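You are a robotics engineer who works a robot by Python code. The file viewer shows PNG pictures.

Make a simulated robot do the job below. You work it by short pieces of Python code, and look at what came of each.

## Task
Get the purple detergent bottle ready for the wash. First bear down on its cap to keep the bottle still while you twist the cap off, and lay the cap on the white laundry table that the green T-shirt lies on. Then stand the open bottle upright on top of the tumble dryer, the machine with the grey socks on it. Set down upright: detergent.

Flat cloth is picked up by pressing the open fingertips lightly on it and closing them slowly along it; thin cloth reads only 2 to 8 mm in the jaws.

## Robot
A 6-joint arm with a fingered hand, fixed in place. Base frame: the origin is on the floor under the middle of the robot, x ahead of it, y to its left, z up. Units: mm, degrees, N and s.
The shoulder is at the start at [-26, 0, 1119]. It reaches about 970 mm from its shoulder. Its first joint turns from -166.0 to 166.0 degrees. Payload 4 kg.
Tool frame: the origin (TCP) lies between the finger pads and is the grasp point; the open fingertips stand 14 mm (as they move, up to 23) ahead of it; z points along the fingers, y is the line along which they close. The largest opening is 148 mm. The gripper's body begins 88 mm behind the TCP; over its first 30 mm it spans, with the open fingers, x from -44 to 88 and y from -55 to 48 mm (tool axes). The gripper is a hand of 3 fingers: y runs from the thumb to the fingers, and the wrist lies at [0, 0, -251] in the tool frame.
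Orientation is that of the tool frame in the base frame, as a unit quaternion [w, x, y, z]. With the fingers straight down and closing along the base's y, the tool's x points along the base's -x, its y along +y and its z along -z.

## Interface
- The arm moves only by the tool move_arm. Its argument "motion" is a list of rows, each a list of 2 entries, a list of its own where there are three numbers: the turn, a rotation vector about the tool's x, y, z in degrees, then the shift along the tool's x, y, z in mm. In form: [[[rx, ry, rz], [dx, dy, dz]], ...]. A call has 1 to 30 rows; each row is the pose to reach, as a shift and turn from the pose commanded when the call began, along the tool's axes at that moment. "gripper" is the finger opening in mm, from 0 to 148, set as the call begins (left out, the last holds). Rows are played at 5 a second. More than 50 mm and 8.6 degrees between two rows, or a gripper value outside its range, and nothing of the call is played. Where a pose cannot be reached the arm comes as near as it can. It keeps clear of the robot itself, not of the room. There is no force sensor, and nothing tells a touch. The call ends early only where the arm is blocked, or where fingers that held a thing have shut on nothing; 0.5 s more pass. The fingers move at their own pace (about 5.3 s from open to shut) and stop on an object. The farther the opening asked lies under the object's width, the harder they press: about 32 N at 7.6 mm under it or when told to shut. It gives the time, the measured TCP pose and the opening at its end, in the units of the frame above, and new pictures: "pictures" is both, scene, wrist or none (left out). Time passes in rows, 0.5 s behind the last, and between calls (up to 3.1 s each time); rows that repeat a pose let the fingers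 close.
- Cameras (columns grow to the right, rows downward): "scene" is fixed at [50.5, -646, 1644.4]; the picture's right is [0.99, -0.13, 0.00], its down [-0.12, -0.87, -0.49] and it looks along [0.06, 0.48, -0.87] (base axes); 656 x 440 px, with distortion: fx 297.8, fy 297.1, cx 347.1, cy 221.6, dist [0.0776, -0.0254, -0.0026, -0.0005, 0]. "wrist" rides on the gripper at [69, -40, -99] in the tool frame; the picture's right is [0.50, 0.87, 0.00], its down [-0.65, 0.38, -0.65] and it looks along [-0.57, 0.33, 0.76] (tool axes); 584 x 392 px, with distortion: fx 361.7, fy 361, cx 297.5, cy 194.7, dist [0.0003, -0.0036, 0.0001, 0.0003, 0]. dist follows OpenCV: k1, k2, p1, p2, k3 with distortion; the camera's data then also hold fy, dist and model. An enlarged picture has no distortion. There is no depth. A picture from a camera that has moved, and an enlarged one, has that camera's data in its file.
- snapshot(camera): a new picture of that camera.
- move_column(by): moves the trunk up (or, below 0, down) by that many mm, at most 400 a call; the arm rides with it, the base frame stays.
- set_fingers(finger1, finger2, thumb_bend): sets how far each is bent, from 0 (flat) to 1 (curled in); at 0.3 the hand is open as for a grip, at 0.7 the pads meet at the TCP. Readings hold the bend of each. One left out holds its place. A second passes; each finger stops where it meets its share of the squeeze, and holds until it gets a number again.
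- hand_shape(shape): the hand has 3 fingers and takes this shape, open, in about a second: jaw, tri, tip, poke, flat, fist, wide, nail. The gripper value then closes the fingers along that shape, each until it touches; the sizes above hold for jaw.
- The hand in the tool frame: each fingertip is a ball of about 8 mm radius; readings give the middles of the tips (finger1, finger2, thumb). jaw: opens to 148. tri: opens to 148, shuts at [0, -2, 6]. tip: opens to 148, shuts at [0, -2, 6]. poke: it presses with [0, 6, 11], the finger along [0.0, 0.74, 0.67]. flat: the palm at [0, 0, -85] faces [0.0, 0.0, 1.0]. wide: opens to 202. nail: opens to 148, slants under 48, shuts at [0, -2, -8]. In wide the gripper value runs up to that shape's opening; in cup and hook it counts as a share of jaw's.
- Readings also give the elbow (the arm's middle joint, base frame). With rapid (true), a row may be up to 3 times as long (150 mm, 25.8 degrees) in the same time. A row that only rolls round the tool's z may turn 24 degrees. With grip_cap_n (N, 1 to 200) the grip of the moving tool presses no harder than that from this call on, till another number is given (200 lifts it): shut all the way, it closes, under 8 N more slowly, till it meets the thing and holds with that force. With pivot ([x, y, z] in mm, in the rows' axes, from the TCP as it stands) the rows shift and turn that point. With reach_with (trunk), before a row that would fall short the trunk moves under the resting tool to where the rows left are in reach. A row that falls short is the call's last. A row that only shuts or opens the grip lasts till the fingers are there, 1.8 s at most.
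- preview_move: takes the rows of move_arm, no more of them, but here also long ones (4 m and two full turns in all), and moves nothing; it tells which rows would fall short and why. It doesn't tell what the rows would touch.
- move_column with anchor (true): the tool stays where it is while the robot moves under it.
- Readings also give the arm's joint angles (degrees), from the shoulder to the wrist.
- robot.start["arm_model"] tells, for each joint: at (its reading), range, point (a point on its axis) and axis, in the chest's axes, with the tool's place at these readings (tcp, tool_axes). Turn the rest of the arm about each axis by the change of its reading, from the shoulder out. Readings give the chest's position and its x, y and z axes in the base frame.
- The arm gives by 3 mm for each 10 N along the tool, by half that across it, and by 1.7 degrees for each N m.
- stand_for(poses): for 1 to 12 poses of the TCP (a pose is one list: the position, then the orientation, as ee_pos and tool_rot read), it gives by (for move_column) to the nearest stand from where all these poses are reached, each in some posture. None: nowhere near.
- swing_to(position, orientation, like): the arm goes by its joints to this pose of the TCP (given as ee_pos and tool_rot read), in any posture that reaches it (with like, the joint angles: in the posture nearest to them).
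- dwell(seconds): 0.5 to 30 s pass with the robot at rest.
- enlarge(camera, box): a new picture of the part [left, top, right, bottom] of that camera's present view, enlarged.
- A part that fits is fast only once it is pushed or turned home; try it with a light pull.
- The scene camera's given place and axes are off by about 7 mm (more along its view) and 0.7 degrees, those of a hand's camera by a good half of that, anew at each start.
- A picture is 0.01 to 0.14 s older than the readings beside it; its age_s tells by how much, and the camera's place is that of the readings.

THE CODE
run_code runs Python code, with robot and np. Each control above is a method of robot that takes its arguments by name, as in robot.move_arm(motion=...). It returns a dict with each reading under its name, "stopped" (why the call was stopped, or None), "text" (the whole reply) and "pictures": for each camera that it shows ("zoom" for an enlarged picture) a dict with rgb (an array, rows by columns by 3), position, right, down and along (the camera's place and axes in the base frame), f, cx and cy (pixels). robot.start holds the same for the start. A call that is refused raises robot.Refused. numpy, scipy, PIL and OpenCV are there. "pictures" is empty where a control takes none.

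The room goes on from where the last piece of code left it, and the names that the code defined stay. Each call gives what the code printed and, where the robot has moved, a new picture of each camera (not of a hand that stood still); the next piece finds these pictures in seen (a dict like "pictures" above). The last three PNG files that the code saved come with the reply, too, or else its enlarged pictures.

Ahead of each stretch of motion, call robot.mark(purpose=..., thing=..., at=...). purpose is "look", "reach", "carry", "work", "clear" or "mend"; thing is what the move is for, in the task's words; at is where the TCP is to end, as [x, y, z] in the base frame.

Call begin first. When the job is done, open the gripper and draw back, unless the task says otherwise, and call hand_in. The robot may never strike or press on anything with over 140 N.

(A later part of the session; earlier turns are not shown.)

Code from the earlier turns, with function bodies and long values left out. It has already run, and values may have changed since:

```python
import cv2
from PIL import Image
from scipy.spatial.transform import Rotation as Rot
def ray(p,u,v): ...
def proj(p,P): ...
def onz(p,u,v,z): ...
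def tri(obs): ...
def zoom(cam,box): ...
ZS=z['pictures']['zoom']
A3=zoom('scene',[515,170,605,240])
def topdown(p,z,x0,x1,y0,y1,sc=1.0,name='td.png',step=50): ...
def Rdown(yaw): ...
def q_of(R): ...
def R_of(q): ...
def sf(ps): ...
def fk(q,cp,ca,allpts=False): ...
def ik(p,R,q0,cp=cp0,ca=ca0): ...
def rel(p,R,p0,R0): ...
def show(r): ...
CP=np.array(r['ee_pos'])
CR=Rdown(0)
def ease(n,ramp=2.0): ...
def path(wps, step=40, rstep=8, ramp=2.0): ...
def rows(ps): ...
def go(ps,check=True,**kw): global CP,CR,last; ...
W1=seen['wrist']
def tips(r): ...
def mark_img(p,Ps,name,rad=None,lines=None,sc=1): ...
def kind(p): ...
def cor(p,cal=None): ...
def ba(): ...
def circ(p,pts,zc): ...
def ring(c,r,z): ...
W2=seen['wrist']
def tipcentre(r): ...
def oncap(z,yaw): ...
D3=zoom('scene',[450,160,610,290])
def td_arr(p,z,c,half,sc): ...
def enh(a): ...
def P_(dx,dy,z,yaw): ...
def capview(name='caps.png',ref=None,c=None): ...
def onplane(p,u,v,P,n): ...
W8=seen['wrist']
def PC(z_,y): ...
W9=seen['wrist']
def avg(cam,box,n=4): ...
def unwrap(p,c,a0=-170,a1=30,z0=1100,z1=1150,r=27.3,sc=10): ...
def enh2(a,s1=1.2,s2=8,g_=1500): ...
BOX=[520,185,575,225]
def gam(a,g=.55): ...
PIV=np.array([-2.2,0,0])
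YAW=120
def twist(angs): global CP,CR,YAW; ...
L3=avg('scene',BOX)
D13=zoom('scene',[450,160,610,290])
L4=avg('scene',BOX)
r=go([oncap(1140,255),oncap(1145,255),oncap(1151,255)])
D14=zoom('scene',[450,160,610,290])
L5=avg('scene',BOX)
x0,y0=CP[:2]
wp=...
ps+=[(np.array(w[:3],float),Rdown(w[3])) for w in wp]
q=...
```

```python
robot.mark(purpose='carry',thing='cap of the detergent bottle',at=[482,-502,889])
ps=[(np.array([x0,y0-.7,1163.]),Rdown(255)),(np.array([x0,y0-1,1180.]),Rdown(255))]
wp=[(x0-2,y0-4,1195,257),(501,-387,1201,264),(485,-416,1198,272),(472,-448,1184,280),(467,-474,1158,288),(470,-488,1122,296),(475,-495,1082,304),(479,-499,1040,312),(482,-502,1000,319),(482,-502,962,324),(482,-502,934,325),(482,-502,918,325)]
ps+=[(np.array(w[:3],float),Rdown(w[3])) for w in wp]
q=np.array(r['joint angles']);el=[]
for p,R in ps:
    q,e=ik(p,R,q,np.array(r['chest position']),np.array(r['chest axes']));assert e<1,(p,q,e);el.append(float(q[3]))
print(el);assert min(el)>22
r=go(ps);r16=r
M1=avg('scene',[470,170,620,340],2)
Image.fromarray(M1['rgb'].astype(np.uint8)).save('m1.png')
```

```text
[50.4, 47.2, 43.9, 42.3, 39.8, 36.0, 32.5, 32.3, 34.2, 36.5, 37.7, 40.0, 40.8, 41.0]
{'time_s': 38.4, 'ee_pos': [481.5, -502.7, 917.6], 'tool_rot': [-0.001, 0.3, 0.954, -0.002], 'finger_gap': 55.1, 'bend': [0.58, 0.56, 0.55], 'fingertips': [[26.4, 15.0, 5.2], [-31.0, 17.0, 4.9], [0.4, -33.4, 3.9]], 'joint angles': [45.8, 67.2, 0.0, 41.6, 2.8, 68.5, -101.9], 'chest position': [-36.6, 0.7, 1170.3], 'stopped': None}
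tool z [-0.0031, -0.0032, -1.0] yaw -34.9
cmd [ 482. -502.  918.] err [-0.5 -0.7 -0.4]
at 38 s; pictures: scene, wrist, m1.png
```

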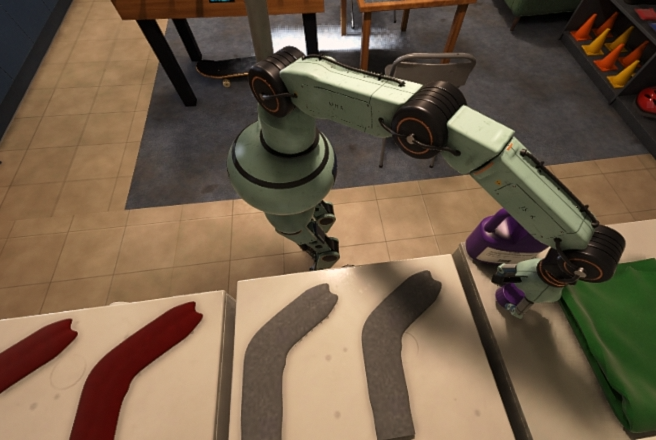

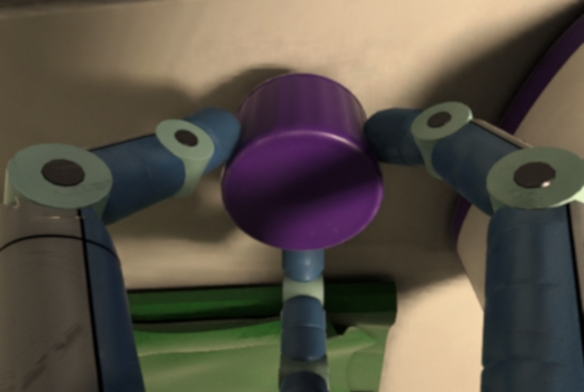

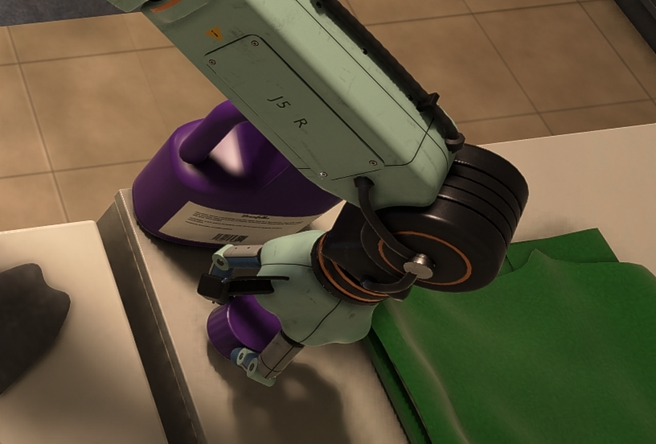

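```python
W16=seen['wrist']
print('shirt corner',tri([(cor(W16),396,281),(cor(ZS),381,381)]))
pl=[(246,100),(258,85),(278,76),(302,73),(325,76),(346,86),(359,102)]
for zc in (895,890,885,880,875):
    print(zc,circ(cor(W16),pl,zc),circ(cor(M1),[(222,305),(212,313),(207,326),(210,342),(220,355),(233,361)],zc))
pt=[(222,185),(232,153),(262,134),(302,128),(345,135),(374,155),(383,187),(370,222),(338,244),(302,250),(262,243),(233,219)]
for zc in (935,930,925,920): print(zc,circ(cor(W16),pt,zc))
print(tips(r).mean(0))
```

```text
shirt corner (array([ 626. , -444.8,  855.7]), [0.2, 0.2])
895 (array([ 472.53, -502.77]), np.float64(25.1), np.float64(0.25)) (array([ 477.83, -506.05]), np.float64(28.2), np.float64(0.62))
890 (array([ 475.59, -502.98]), np.float64(26.1), np.float64(0.26)) (array([ 480.66, -505.13]), np.float64(28.4), np.float64(0.63))
885 (array([ 478.65, -503.18]), np.float64(27.2), np.float64(0.27)) (array([ 483.49, -504.21]), np.float64(28.6), np.float64(0.63))
880 (array([ 481.71, -503.39]), np.float64(28.2), np.float64(0.28)) (array([ 486.32, -503.29]), np.float64(28.8), np.float64(0.63))
875 (array([ 484.77, -503.6 ]), np.float64(29.3), np.float64(0.29)) (array([ 489.15, -502.37]), np.float64(29.0), np.float64(0.64))
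935 (array([ 469.16, -502.46]), np.float64(23.9), np.float64(0.37))
930 (array([ 473.52, -502.76]), np.float64(25.4), np.float64(0.39))
925 (array([ 477.89, -503.05]), np.float64(26.9), np.float64(0.41))
920 (array([ 482.26, -503.34]), np.float64(28.4), np.float64(0.43))
[ 482.37 -503.9   912.93]
at 38 s; pictures: none, as the robot has not moved
```

```python
def PP(z_): return (np.array([482,-502,z_]),Rdown(325))
r=go([PP(908),PP(899),PP(893),PP(889.5),PP(887.5)]);r17=r
print(fk(np.array(r['joint angles']),np.array(r['chest position']),np.array(r['chest axes']))[0])
M2=zoom('scene',[480,265,560,330])
```

```text
{'time_s': 39.6, 'ee_pos': [481.8, -502.6, 891.9], 'tool_rot': [0.0, 0.299, 0.954, -0.002], 'finger_gap': 55.2, 'bend': [0.58, 0.56, 0.55], 'fingertips': [[27.5, 15.2, 4.8], [-31.0, 17.0, 4.9], [0.4, -33.4, 3.9]], 'joint angles': [45.7, 69.6, 0.0, 41.2, 2.9, 66.3, -101.8], 'chest position': [-37.4, 0.1, 1170.0], 'stopped': None}
tool z [-0.0012, -0.0038, -1.0] yaw -34.8
cmd [ 482.  -502.   887.5] err [-0.2 -0.6  4.4]
[ 481.18 -502.6   891.36]
at 40 s; pictures: scene, wrist, 291_zoom.png
```

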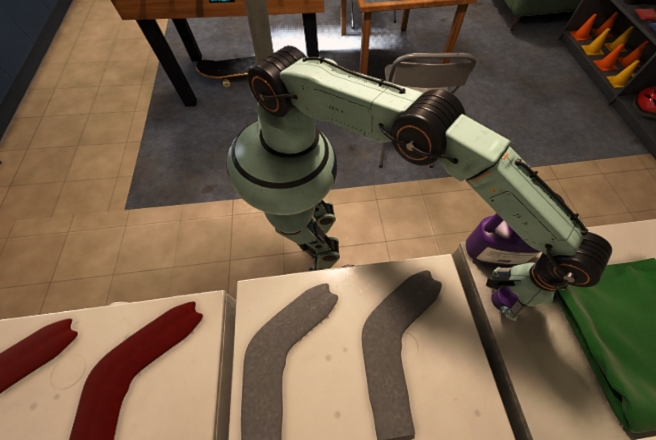

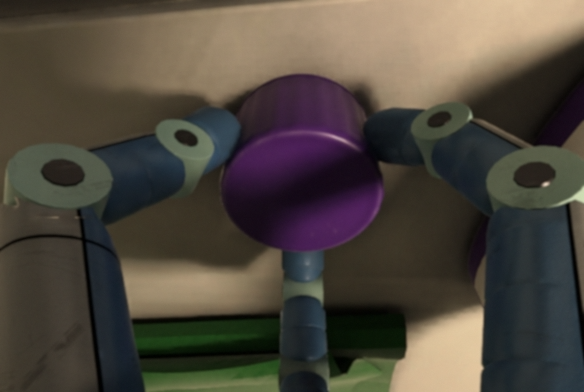

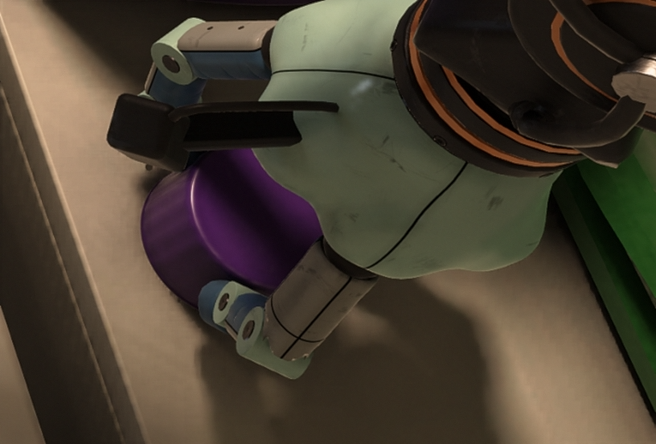

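```python
robot.mark(purpose='clear',thing='cap of the detergent bottle',at=[482,-502,891])
r=go([PP(891)]*2,gripper=80)
assert r['finger_gap']>66
robot.mark(purpose='reach',thing='detergent bottle',at=[517,-367,1128])
wp=[(482,-502,903,325),(482,-502,928,325),(482,-502,965,322),(480,-500,1008,316),(477,-497,1052,309),(473,-492,1096,301),(469,-482,1138,293),(471,-456,1170,285),(483,-422,1186,277),(499,-392,1188,269),(511,-374,1184,263),(516.5,-367.5,1178,260)]
ps=[(np.array(w[:3],float),Rdown(w[3])) for w in wp]
r=go(ps);r18=r
N1=avg('scene',[515,170,605,240],2);N2=avg('wrist',[180,0,420,200],2);N3=zoom('scene',[450,170,620,330])
Image.fromarray(gam(N1['rgb'],.7)).save('n1.png');Image.fromarray(gam(N2['rgb'],.8)).save('n2.png');Image.fromarray(N3['rgb']).save('n3.png')
```

```text
{'time_s': 40.5, 'ee_pos': [482.6, -501.9, 892.6], 'tool_rot': [-0.001, 0.3, 0.954, -0.002], 'finger_gap': 78.0, 'bend': [0.5, 0.49, 0.47], 'fingertips': [[40.1, 21.2, 5.4], [-40.2, 23.3, 6.6], [-0.4, -46.4, 5.1]], 'joint angles': [45.6, 69.7, 0.0, 40.9, 2.9, 66.7, -101.7], 'chest position': [-36.3, 1.3, 1169.7], 'stopped': None}
tool z [-0.0031, -0.0032, -1.0] yaw -34.9
cmd [ 482. -502.  891.] err [0.6 0.1 1.6]
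{'time_s': 43.4, 'ee_pos': [520.5, -367.1, 1178.2], 'tool_rot': [-0.001, 0.766, 0.643, -0.001], 'finger_gap': 79.6, 'bend': [0.48, 0.49, 0.49], 'fingertips': [[40.8, 23.6, 6.3], [-40.9, 23.4, 6.2], [-0.1, -46.6, 6.2]], 'joint angles': [35.9, 42.6, 0.0, 46.0, 2.3, 88.2, -25.9], 'chest position': [-36.2, 1.1, 1169.8], 'stopped': None}
tool z [-0.0028, 0.0002, -1.0] yaw -100.0
cmd [ 516.5 -367.5 1178. ] err [4.  0.4 0.2]
at 43 s; pictures: scene, wrist, n1.png, n2.png, n3.png
```

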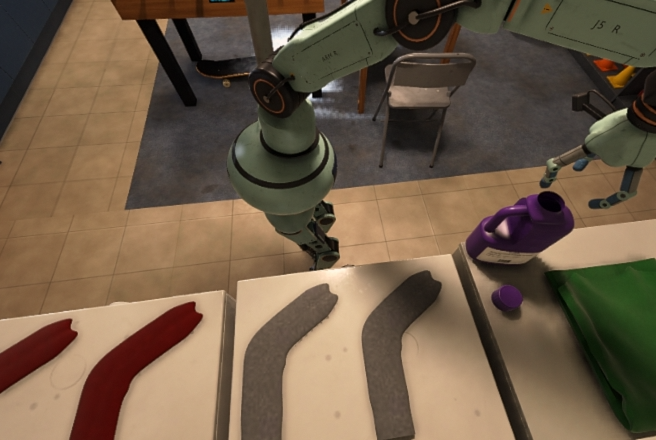

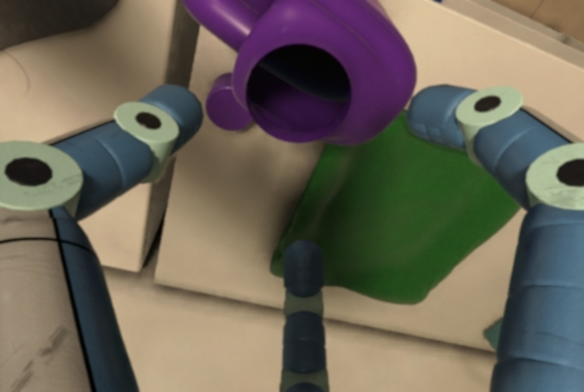

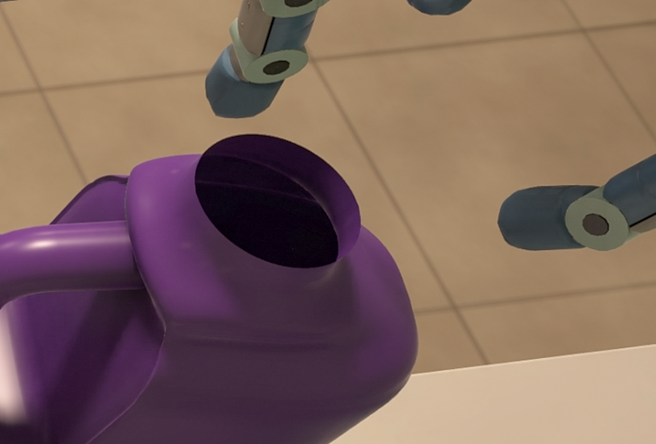

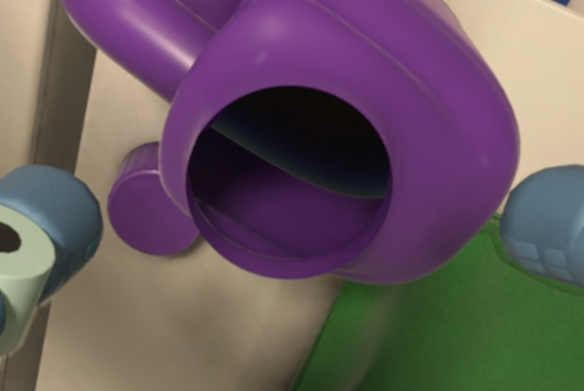

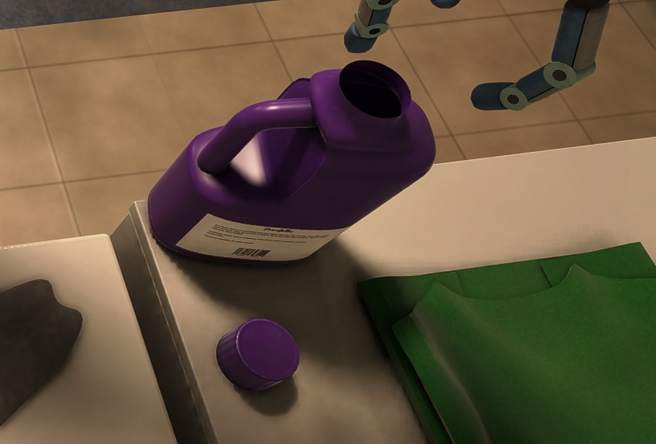

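```python
W18=seen['wrist'];S18=seen['scene']
pn=[(195,175),(203,150),(225,137),(255,134),(295,146),(335,175),(357,207),(359,235),(340,260),(305,268),(260,257),(215,222)]
pw2=[(187,185),(198,140),(235,100),(290,85),(345,100),(383,140),(393,190),(375,240),(335,271),(290,279),(240,265),(202,230)]
for zc in (1110,1115,1120,1125): print(zc,circ(cor(N1),pn,zc),circ(cor(N2),pw2,zc))
print('handle dir',onz(cor(N1),20,262,1074),onz(cor(N1),130,254,1078),onz(cor(A3),130,270,1078),onz(cor(A3),20,298,1074))
print('crease',tri([(cor(N1),166,327),(cor(W8),420,163)]),tri([(cor(N1),166,327),(cor(W9),431,178)]))
def mask(p):
    a=cv2.GaussianBlur(np.asarray(p['rgb'],np.float32),(0,0),1);R_,G_,B_=a[...,0],a[...,1],a[...,2]
    return (B_>G_*1.05)&(R_>G_*1.1)
Image.fromarray(np.vstack([np.hstack([cv2.resize((p['rgb']*(.4+.6*mask(p)[...,None])+60*mask(p)[...,None]).clip(0,255).astype(np.uint8),(584,392)) for p in row]) for row in ((W8,W9),(ZS,N3),(W2,W18))])).save('mk.png')
```

```text
1110 (array([ 521.95, -365.26]), np.float64(25.7), np.float64(0.74)) (array([ 515.75, -366.02]), np.float64(25.6), np.float64(0.23))
1115 (array([ 517.57, -367.88]), np.float64(25.5), np.float64(0.73)) (array([ 514.89, -363.74]), np.float64(24.8), np.float64(0.22))
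1120 (array([ 513.19, -370.49]), np.float64(25.3), np.float64(0.72)) (array([ 514.04, -361.46]), np.float64(24.1), np.float64(0.22))
1125 (array([ 508.8, -373.1]), np.float64(25.0), np.float64(0.72)) (array([ 513.19, -359.18]), np.float64(23.3), np.float64(0.21))
handle dir [ 454.17 -358.58 1074.  ] [ 490.07 -362.64 1078.  ] [ 487.4  -368.68 1078.  ] [ 448.59 -372.17 1074.  ]
crease (array([ 489.4, -392.8, 1078. ]), [1.3, 1.3]) (array([ 491.3, -393. , 1074.6]), [2.9, 2.9])
at 43 s; pictures: mk.png
```

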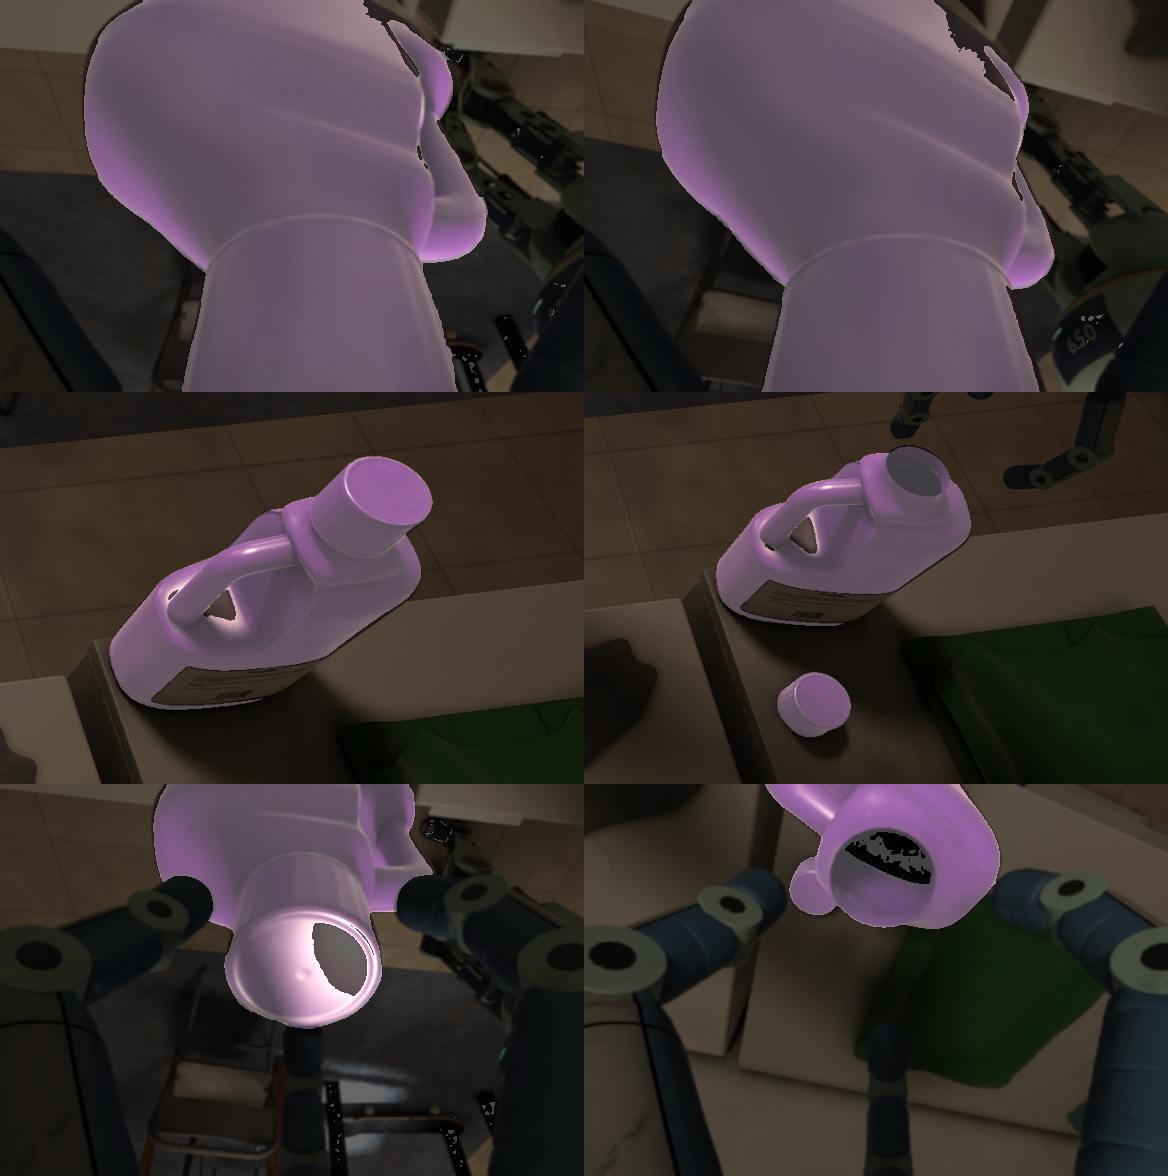

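```python
from scipy import ndimage as ndi
def fullmask(p,fingers=False):
    m=mask(p);m=ndi.binary_closing(np.pad(m,12,mode='edge'),iterations=3);m=ndi.binary_fill_holes(m)[12:-12,12:-12]
    return m
views=[]
def addv(p,c,yaw,poly=[]):
    m=fullmask(p).astype(np.uint8)
    for q in poly: cv2.fillPoly(m,[np.array(q,np.int32)],1)
    views.append((cor(p),ndi.binary_dilation(m,iterations=1),np.array(c,float),yaw))
Y0,Y1=2.5,-8
addv(ZS,(518.5,-368),Y0,[[(160,352),(205,305),(372,298),(300,350),(230,360)]])
addv(N3,(518.5,-368),Y1,[[(170,245),(203,208),(345,228),(300,260),(230,262)]])
addv(D3,(518.5,-362),Y0+16.5,[[(185,360),(228,318),(335,295),(280,345)],[(140,275),(175,225),(190,240),(150,290)],[(330,0),(656,0),(656,190),(420,195),(350,100)]])
addv(W1,(517,-366),Y0)
addv(W8,(518,-369),Y1,[[(86,45),(130,0),(400,0),(430,40),(420,100),(86,120)]])
addv(W9,(518,-369),Y1,[[(74,60),(105,0),(380,0),(420,40),(420,100),(74,120)]])
addv(W18,(515.3,-365),Y1)
xs=np.arange(-95,96,2.);ys=np.arange(-50,51,2.);zs=np.arange(960,1112,2.)
X,Y,Z=np.meshgrid(xs,ys,zs,indexing='ij');occ=np.ones(X.shape,bool)
for p,m,c,yaw in views:
    Pw=Rot.from_euler('z',yaw,degrees=True).apply(np.c_[X.ravel(),Y.ravel(),Z.ravel()])+np.r_[c,0]
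    uv=np.round(proj(p,Pw)).astype(int);ins=(uv[:,0]>=0)&(uv[:,0]<m.shape[1])&(uv[:,1]>=0)&(uv[:,1]<m.shape[0])
    ok=np.ones(len(uv),bool);ok[ins]=m[uv[ins,1],uv[ins,0]];occ&=ok.reshape(X.shape)
sym=occ&occ[:,::-1]
for k in range(0,len(zs),5):
    a=sym[:,:,k]
    print(zs[k],'xmax',xs[a[:,25]].max(),'half widths at x=-20,0,20,40,60',[ys[a[np.argmin(abs(xs-x))]].max() if a[np.argmin(abs(xs-x))].any() else 0 for x in (-20,0,20,40,60)])
tiles=[cv2.resize((occ[:,:,k].T[::-1]*100+sym[:,:,k].T[::-1]*155).astype(np.uint8),None,fx=4,fy=4,interpolation=0) for k in range(30,75,5)]
Image.fromarray(np.vstack([np.hstack(tiles[i:i+3]) for i in (0,3,6)])).save('hull.png')
topdown(cor(N3),858,400,680,-560,-300,3.0,'td4.png',20)
Image.fromarray(gam(avg('scene',[460,180,590,275],3)['rgb'],.6)).resize((1200,880),Image.BICUBIC).save('big.png')
```

```text
960.0 xmax 95.0 half widths at x=-20,0,20,40,60 [np.float64(48.0), np.float64(50.0), np.float64(44.0), np.float64(34.0), np.float64(30.0)]
970.0 xmax 95.0 half widths at x=-20,0,20,40,60 [np.float64(48.0), np.float64(50.0), np.float64(42.0), np.float64(34.0), np.float64(30.0)]
980.0 xmax 95.0 half widths at x=-20,0,20,40,60 [np.float64(50.0), np.float64(46.0), np.float64(38.0), np.float64(36.0), np.float64(32.0)]
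990.0 xmax 95.0 half widths at x=-20,0,20,40,60 [np.float64(48.0), np.float64(46.0), np.float64(38.0), np.float64(36.0), np.float64(32.0)]
1000.0 xmax 95.0 half widths at x=-20,0,20,40,60 [np.float64(46.0), np.float64(42.0), np.float64(38.0), np.float64(38.0), np.float64(32.0)]
1010.0 xmax 93.0 half widths at x=-20,0,20,40,60 [np.float64(44.0), np.float64(40.0), np.float64(40.0), np.float64(38.0), np.float64(32.0)]
1020.0 xmax 89.0 half widths at x=-20,0,20,40,60 [np.float64(44.0), np.float64(40.0), np.float64(42.0), np.float64(38.0), np.float64(32.0)]
1030.0 xmax 87.0 half widths at x=-20,0,20,40,60 [np.float64(44.0), np.float64(42.0), np.float64(42.0), np.float64(38.0), np.float64(32.0)]
1040.0 xmax 83.0 half widths at x=-20,0,20,40,60 [np.float64(44.0), np.float64(44.0), np.float64(44.0), np.float64(40.0), np.float64(32.0)]
1050.0 xmax 79.0 half widths at x=-20,0,20,40,60 [np.float64(44.0), np.float64(44.0), np.float64(46.0), np.float64(40.0), np.float64(32.0)]
1060.0 xmax 73.0 half widths at x=-20,0,20,40,60 [np.float64(42.0), np.float64(44.0), np.float64(44.0), np.float64(40.0), np.float64(30.0)]
1070.0 xmax 67.0 half widths at x=-20,0,20,40,60 [np.float64(34.0), np.float64(40.0), np.float64(40.0), np.float64(36.0), np.float64(14.0)]
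1080.0 xmax 59.0 half widths at x=-20,0,20,40,60 [np.float64(34.0), np.float64(38.0), np.float64(36.0), np.float64(22.0), np.float64(0.0)]
1090.0 xmax 45.0 half widths at x=-20,0,20,40,60 [np.float64(32.0), np.float64(34.0), np.float64(36.0), np.float64(6.0), 0]
1100.0 xmax 31.0 half widths at x=-20,0,20,40,60 [np.float64(26.0), np.float64(32.0), np.float64(28.0), 0, 0]
1110.0 xmax 27.0 half widths at x=-20,0,20,40,60 [np.float64(16.0), np.float64(26.0), np.float64(20.0), 0, 0]
at 43 s; pictures: hull.png, td4.png, big.png
```

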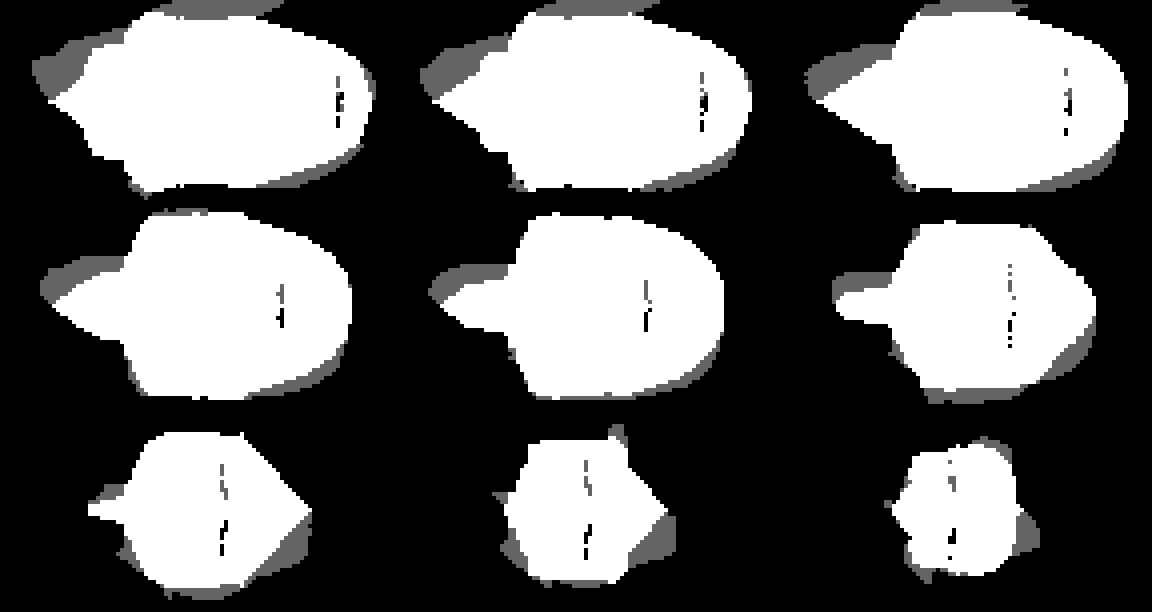

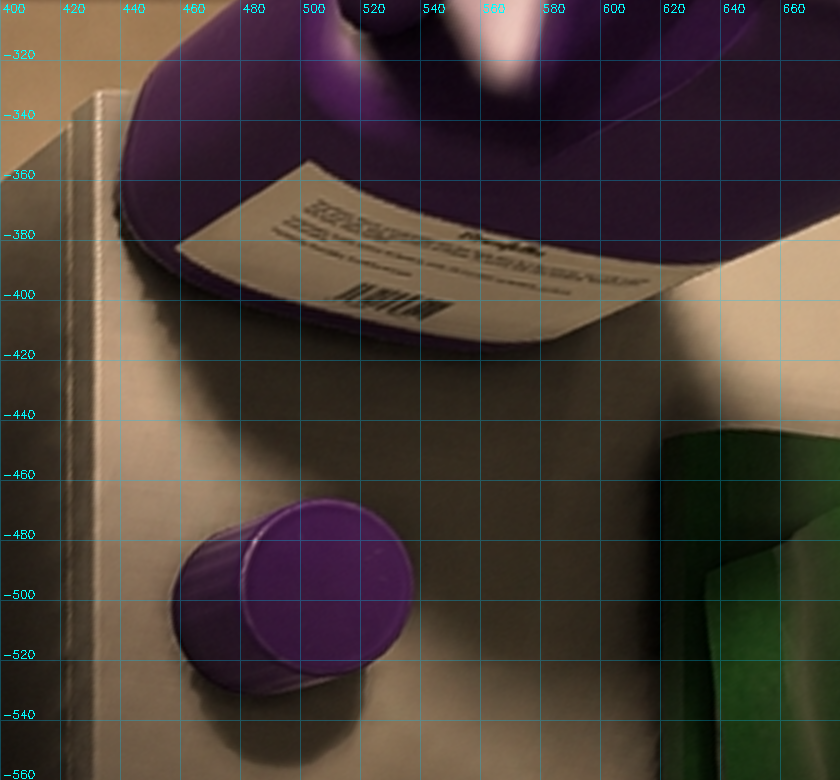

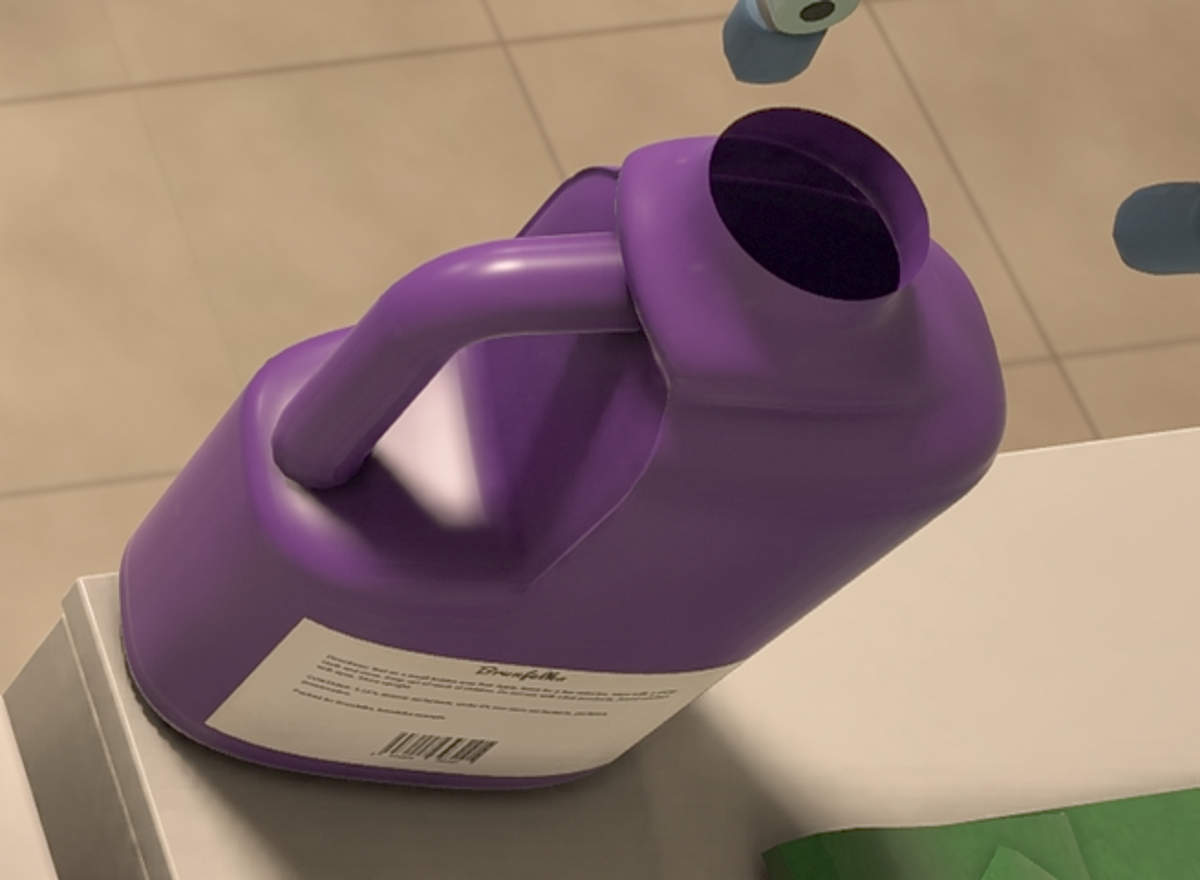

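```python
BY=-12.;BAX=np.array([516.5,-367.8]);G=BAX+26.5*np.array([np.cos(np.radians(BY)),np.sin(np.radians(BY))]);print(G)
robot.mark(purpose='reach',thing='detergent bottle',at=[float(G[0]),float(G[1]),1045])
b=CP.copy();ps=[]
ys=260-np.cumsum([4]+[8.4]*20+[6.5,3.5])
for i,y in enumerate(ys):
    t=(i+1)/len(ys)
    ps.append((np.r_[b[:2]+(G-b[:2])*min(1,t*1.1),1178-45*t-28*t**6],Rdown(y)))
for z_ in (1091,1075,1061,1051,1045): ps.append((np.r_[G,z_],Rdown(78)))
print(ys[-1],len(ps))
r=go(ps,gripper=136);r19=r
O1=zoom('scene',[460,150,620,290])
```

```text
[ 542.42 -373.31]
77.99999999999994 28
would fall short: row 23, 24, 25, 26, 27, 28 (row 23: joint 6 at its end (1 is at the shoulder); short by 1.0 mm and 30.0 degrees; another posture of the arm reaches the last pose; with reach_with the robot looks for a place from which the rows are in reach)
fingertips at the last pose, as now bent (base frame): [[512.0, -408.0, 1040.0], [529.0, -328.0, 1040.0], [591.0, -383.0, 1040.0]]
Traceback (most recent call last):
  File "code45", line 11, in <module>
    r=go(ps,gripper=136);r19=r
  File "code11", line 24, in go
    if not t.startswith('every row'): print(t);raise RuntimeError('short')
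                                               ^^^^^^^^^^^^^^^^^^^^^^^^^^^
RuntimeError: short
at 43 s; pictures: scene, wrist
```

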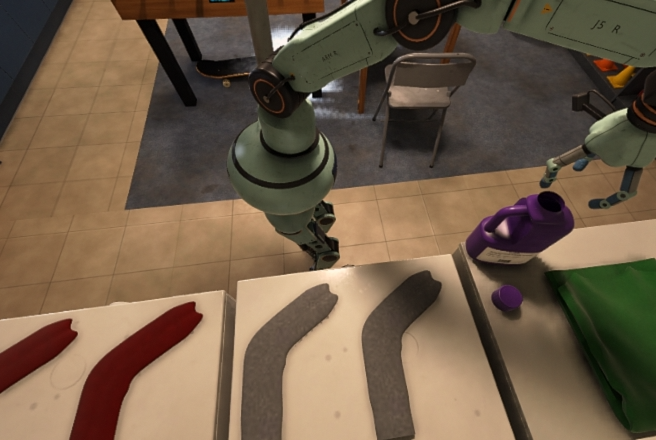

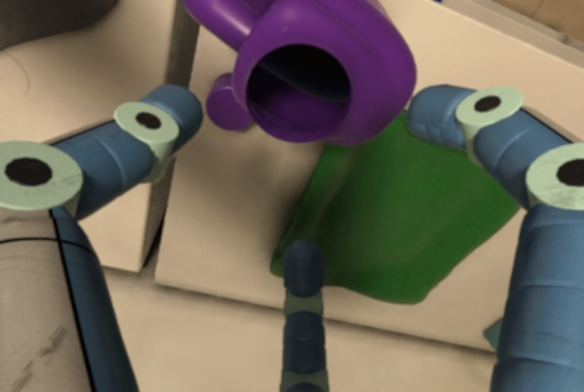

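```python
def rows(ps):
    m=[rel(p,R,CP,CR) for p,R in ps];prev=0
    for row in m:
        if abs(row[0][0])+abs(row[0][1])<1e-3:
            row[0][2]=float(prev+(row[0][2]-prev+180)%360-180)
        prev=row[0][2]
    return m
robot.mark(purpose='reach',thing='detergent bottle',at=[float(G[0]),float(G[1]),1045])
r=go(ps,gripper=136);r19=r
O1=zoom('scene',[460,150,620,290])
```

```text
{'time_s': 49.4, 'ee_pos': [542.7, -372.6, 1053.5], 'tool_rot': [-0.003, -0.63, 0.776, 0.001], 'finger_gap': 136.0, 'bend': [0.33, 0.33, 0.33], 'fingertips': [[66.2, 37.9, 6.1], [-65.9, 39.0, 5.5], [0.1, -75.9, 5.9]], 'joint angles': [34.6, 50.0, 0.0, 52.7, 2.1, 74.3, 156.9], 'chest position': [-38.2, 1.0, 1169.0], 'stopped': None}
tool z [-0.0059, -0.0022, -1.0] yaw 78.1
cmd [ 542.42 -373.31 1045.  ] err [0.28 0.71 8.5 ]
at 49 s; pictures: scene, wrist, 310_zoom.png
```

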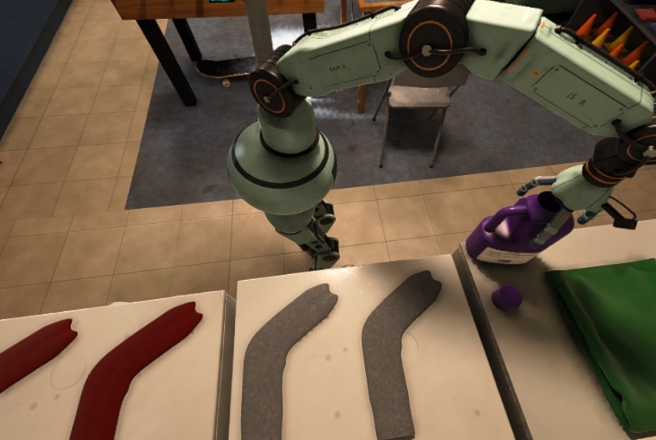

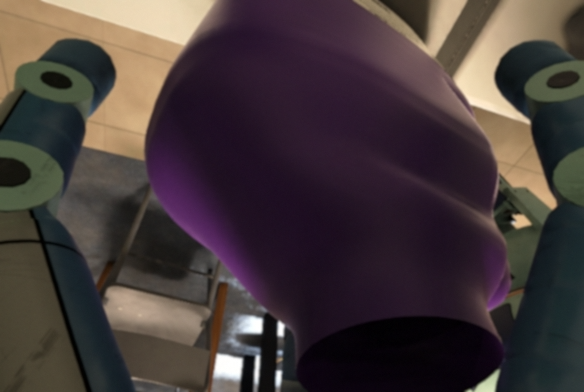

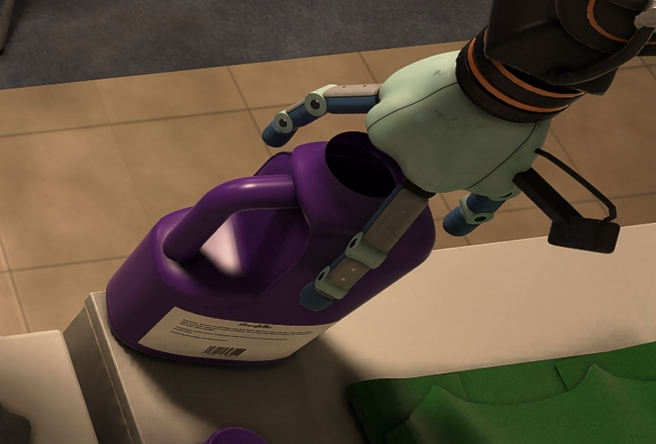

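```python
W19=seen['wrist']
def se(z_,a=79,b_=42,n=2.9,c=None,yaw=None):
    t=np.linspace(0,2*np.pi,120);x=a*np.sign(np.cos(t))*abs(np.cos(t))**(2/n);y=b_*np.sign(np.sin(t))*abs(np.sin(t))**(2/n)
    return Rot.from_euler('z',BY if yaw is None else yaw,degrees=True).apply(np.c_[x,y,np.full(120,z_)])+np.r_[BAX if c is None else c,0]
w=dict(cor(W19));w['rgb']=gam(W19['rgb'],.6)
mark_img(w,tips(r),'o1.png',8,lines=[se(z_) for z_ in (1020,1040,1050,1060)],sc=2)
N4=zoom('scene',[450,170,620,330])
Image.fromarray((.5*gam(N3['rgb'],.7)+.5*gam(N4['rgb'],.7)).astype(np.uint8)).save('bl.png')
w=dict(cor(N3));w['rgb']=gam(N3['rgb'],.6)
mark_img(w,[],'o2.png',8,lines=[se(z_,c=(519,-368)) for z_ in (862,1040,1050,1060)],sc=2)
```

```text
at 49 s; pictures: o1.png, bl.png, o2.png
```

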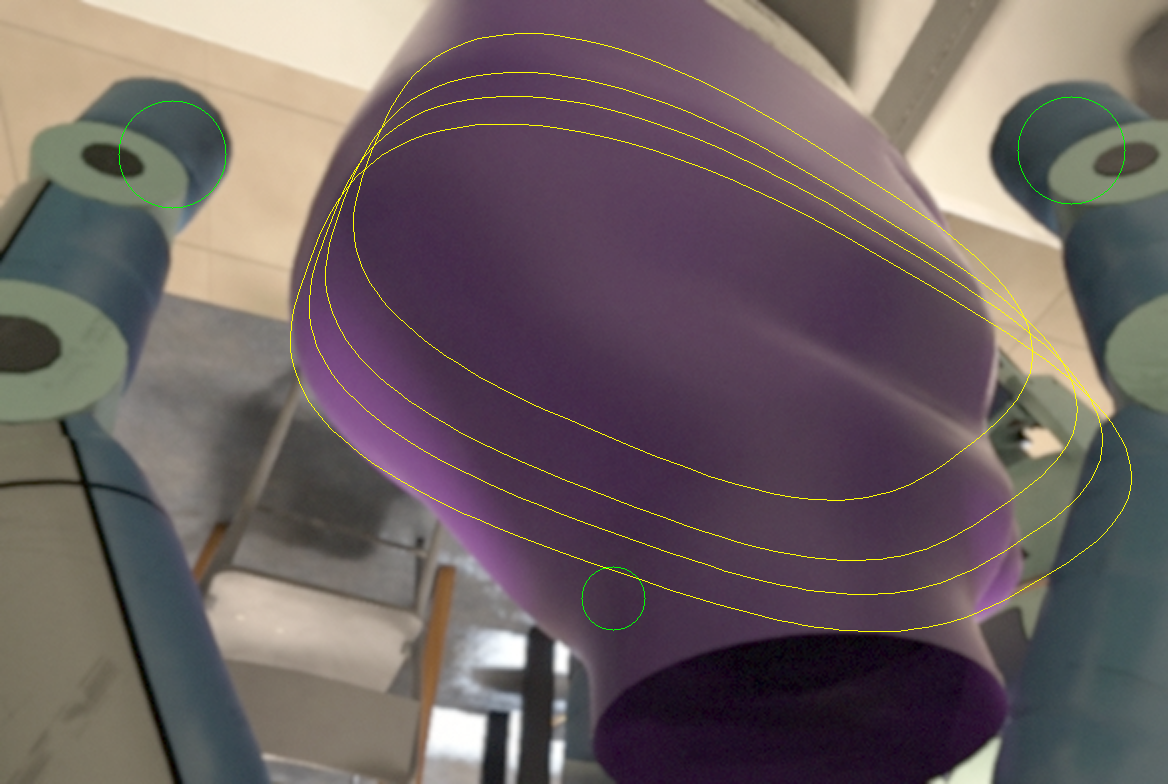

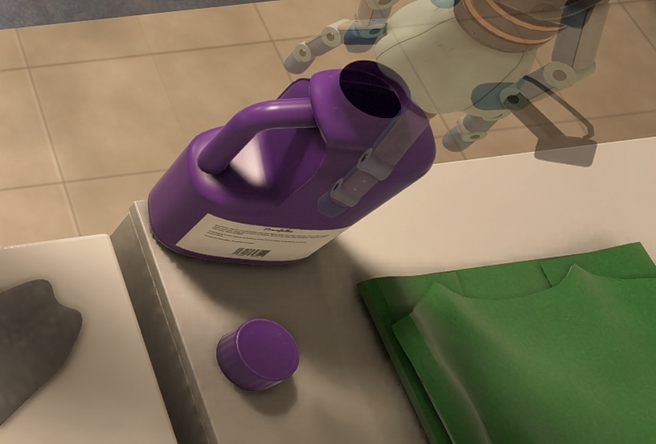

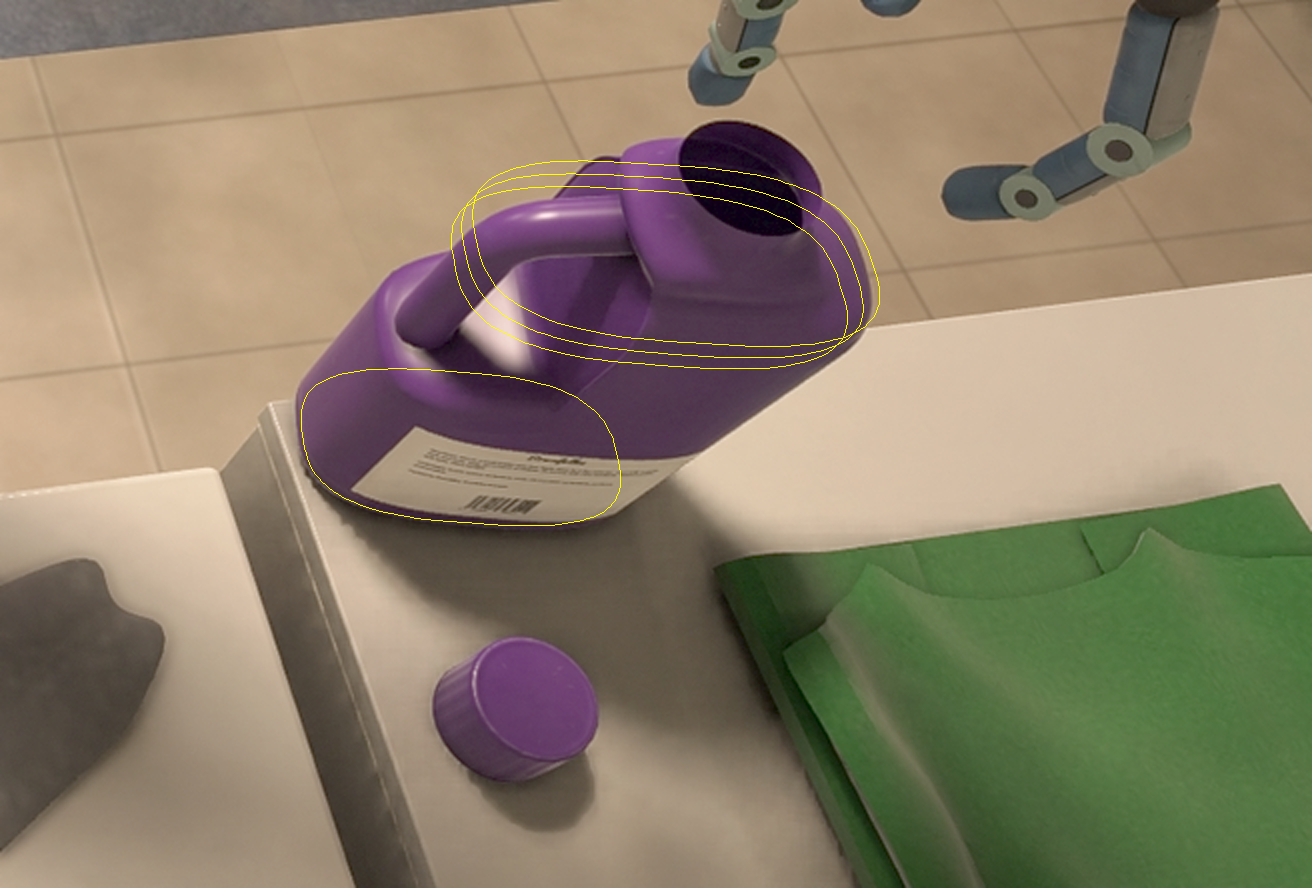

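```python
robot.mark(purpose='reach',thing='detergent bottle',at=[float(G[0]),float(G[1]),1053])
r=go([(np.r_[G,1053],Rdown(78))]*2,gripper=0,grip_cap_n=200);r20=r
O2=zoom('scene',[460,150,620,290])
print(Rot.from_euler('z',-BY,degrees=True).apply(tips(r)-np.r_[BAX,0]))
```

```text
{'time_s': 50.0, 'ee_pos': [544.3, -372.7, 1054.2], 'tool_rot': [-0.004, -0.63, 0.776, -0.001], 'finger_gap': 134.7, 'bend': [0.33, 0.33, 0.35], 'fingertips': [[67.1, 38.3, 5.4], [-65.9, 39.0, 5.5], [0.2, -69.8, 5.9]], 'joint angles': [34.6, 49.8, 0.0, 52.6, 2.0, 74.3, 156.9], 'chest position': [-38.1, 0.7, 1168.7], 'stopped': None}
tool z [-0.005, -0.0066, -1.0] yaw 78.1
cmd [ 542.42 -373.31 1053.  ] err [1.88 0.61 1.2 ]
[[  -9.94  -66.25 1049.44]
 [ -10.97   66.75 1048.34]
 [  97.99    0.92 1048.06]]
at 50 s; pictures: scene, wrist, 315_zoom.png
```

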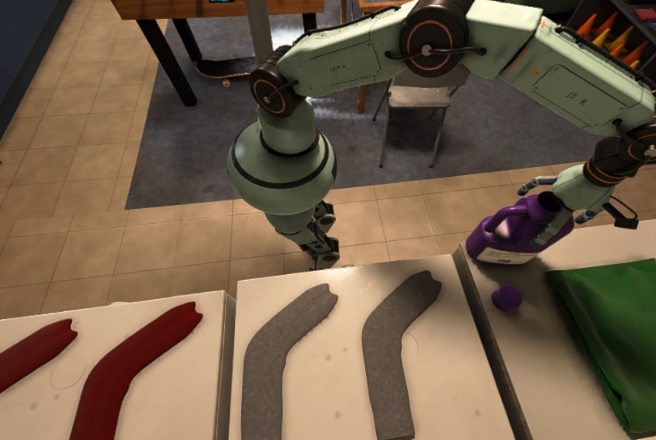

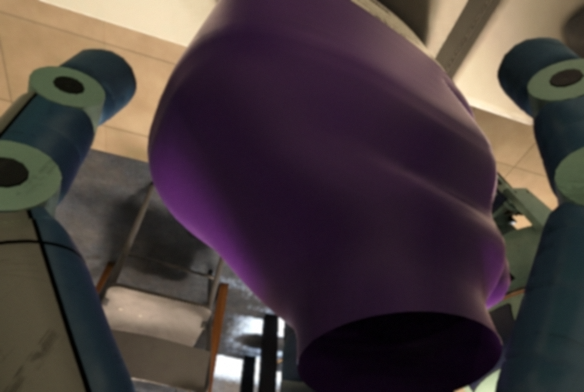

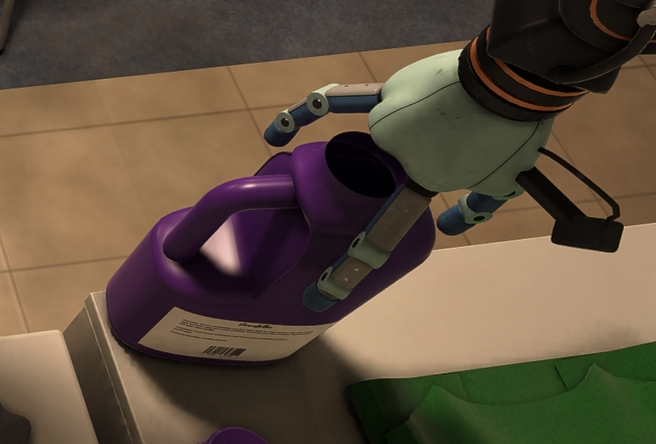

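```python
print(r19['text']);print(r20['text'])
a=avg('wrist',[280,200,584,392],3);Image.fromarray(gam(a['rgb'],.5)).save('a.png')
a=avg('scene',[520,175,600,235],3);Image.fromarray(gam(a['rgb'],.55)).save('b.png')
w=robot.snapshot(camera='wrist')['pictures']['wrist'];Image.fromarray(w['rgb']).save('w.png')
```

```text
time_s: 49.4
ee_pos: [542.7, -372.6, 1053.5]
tool_rot: [-0.003, -0.63, 0.776, 0.001]
finger_gap: 136.0
shape: wide
bend: [0.33, 0.33, 0.33]
fingertips: [[66.2, 37.9, 6.1], [-65.9, 39.0, 5.5], [0.1, -75.9, 5.9]]
joint angles: [34.6, 50.0, 0.0, 52.7, 2.1, 74.3, 156.9]
elbow: [260.1, -180.3, 1362.8]
joints allow a turn about the tool's z of: [10.0, -330.0]
trunk travel left (down, up): [-315.0, 2.0]
chest position: [-38.2, 1.0, 1169.0]
chest axes: [[0.9976, 0.0, -0.069], [0.0, 1.0, -0.0005], [0.069, 0.0005, 0.9976]]
time_s: 50.0
ee_pos: [544.3, -372.7, 1054.2]
tool_rot: [-0.004, -0.63, 0.776, -0.001]
finger_gap: 134.7
shape: wide
bend: [0.33, 0.33, 0.35]
fingertips: [[67.1, 38.3, 5.4], [-65.9, 39.0, 5.5], [0.2, -69.8, 5.9]]
joint angles: [34.6, 49.8, 0.0, 52.6, 2.0, 74.3, 156.9]
elbow: [259.8, -177.0, 1361.6]
joints allow a turn about the tool's z of: [10.0, -330.0]
trunk travel left (down, up): [-315.0, 2.0]
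chest position: [-38.1, 0.7, 1168.7]
chest axes: [[0.9975, 0.0, -0.0703], [0.0, 1.0, -0.0002], [0.0703, 0.0002, 0.9975]]
at 51 s; pictures: a.png, b.png, w.png
```

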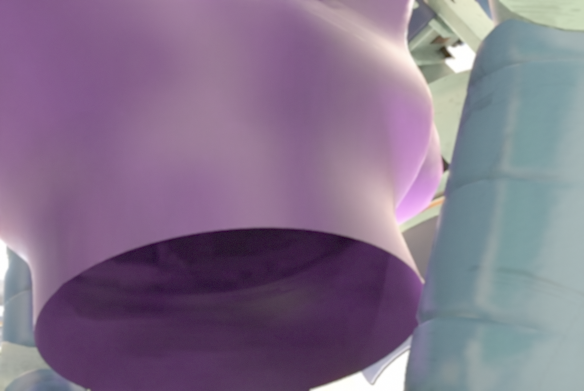

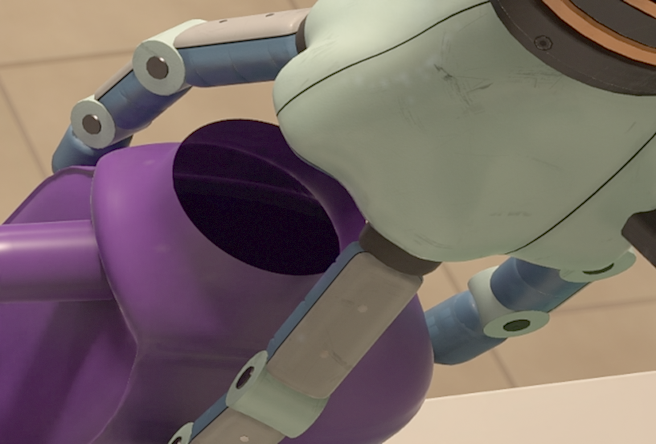

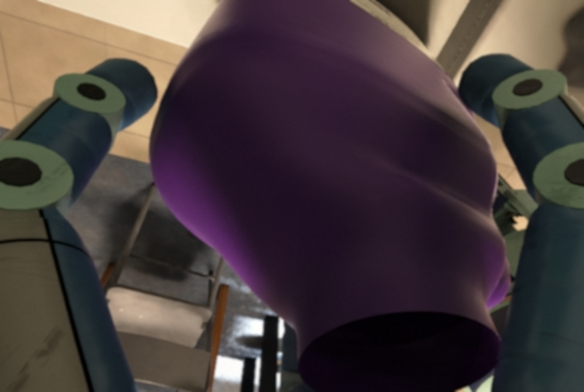

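```python
r=robot.dwell(seconds=0.6);show(r);r21=r
print(Rot.from_euler('z',-BY,degrees=True).apply(tips(r)-np.r_[BAX,0]))
W21=robot.snapshot(camera='wrist')['pictures']['wrist']
N5=zoom('scene',[450,170,620,330])
Image.fromarray((.5*gam(N3['rgb'],.7)+.5*gam(N5['rgb'],.7)).astype(np.uint8)).save('bl.png')
```

```text
{'time_s': 51.2, 'ee_pos': [546.0, -372.4, 1054.8], 'tool_rot': [0.001, -0.629, 0.777, -0.004], 'finger_gap': 96.6, 'bend': [0.47, 0.47, 0.47], 'fingertips': [[42.8, 23.6, 9.3], [-43.5, 22.7, 8.3], [0.1, -54.3, 7.1]], 'joint angles': [34.6, 49.7, 0.0, 52.9, 2.4, 73.8, 156.8], 'chest position': [-35.4, 0.0, 1170.2], 'stopped': None}
tool z [0.0066, -0.005, -1.0] yaw 78.0
[[   6.27  -41.19 1045.47]
 [   7.19   45.11 1046.18]
 [  84.16    1.49 1048.11]]
at 51 s; pictures: scene, wrist, bl.png
```

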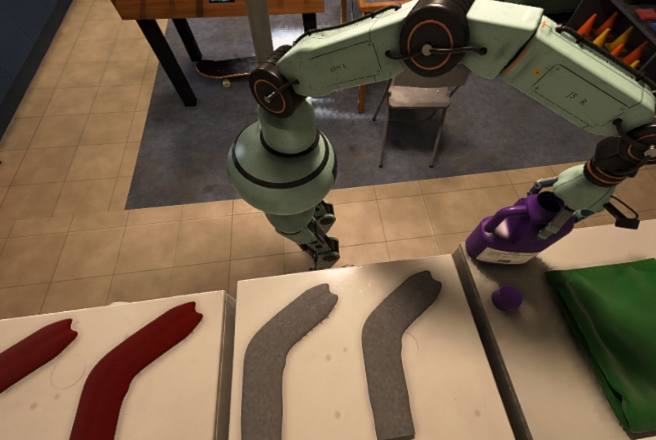

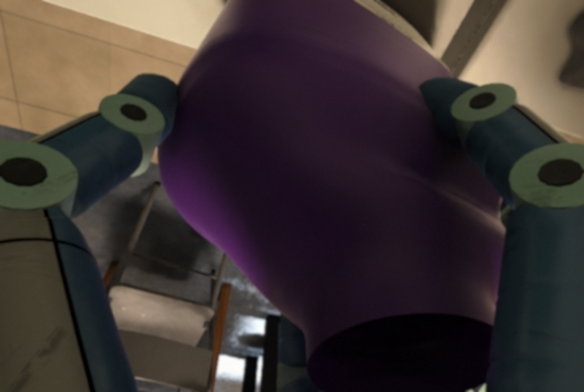

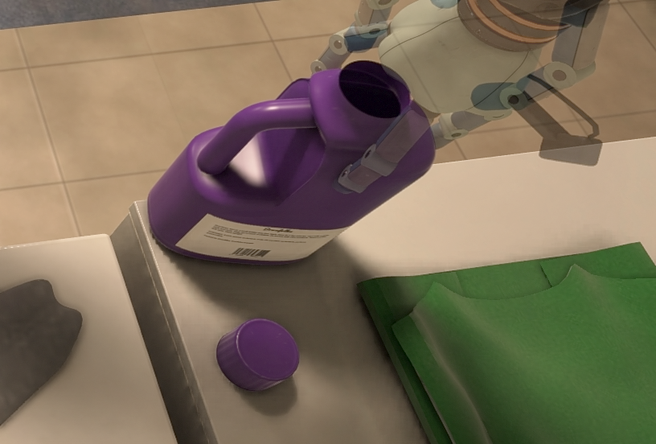

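```python
robot.mark(purpose='carry',thing='detergent bottle',at=[315,-610,1046])
r=go([(np.r_[G,1056],Rdown(78)),(np.r_[G,1061],Rdown(78)),(np.r_[G,1066],Rdown(78)),(np.r_[G+[0,-1],1069],Rdown(78))]);r22=r
W22=robot.snapshot(camera='wrist')['pictures']['wrist']
N6=zoom('scene',[450,170,620,330])
Image.fromarray(np.hstack([gam(N5['rgb'],.7),gam(N6['rgb'],.7)])).save('bl.png')
Image.fromarray((.5*gam(W21['rgb'],.6)+.5*gam(W22['rgb'],.6)).astype(np.uint8)).save('bw.png')
```

```text
{'time_s': 52.5, 'ee_pos': [545.2, -375.7, 1065.1], 'tool_rot': [0.001, -0.63, 0.776, 0.0], 'finger_gap': 72.5, 'bend': [0.48, 0.49, 0.51], 'fingertips': [[43.6, 21.8, 8.3], [-41.9, 21.0, 8.2], [-0.7, -44.2, 6.2]], 'joint angles': [34.8, 49.4, 0.0, 51.5, 2.4, 75.6, 156.6], 'chest position': [-36.8, -0.5, 1169.6], 'stopped': None}
tool z [0.0016, 0.0013, -1.0] yaw 78.1
cmd [ 542.42 -374.31 1069.  ] err [ 2.78 -1.39 -3.9 ]
at 53 s; pictures: scene, wrist, bl.png, bw.png
```

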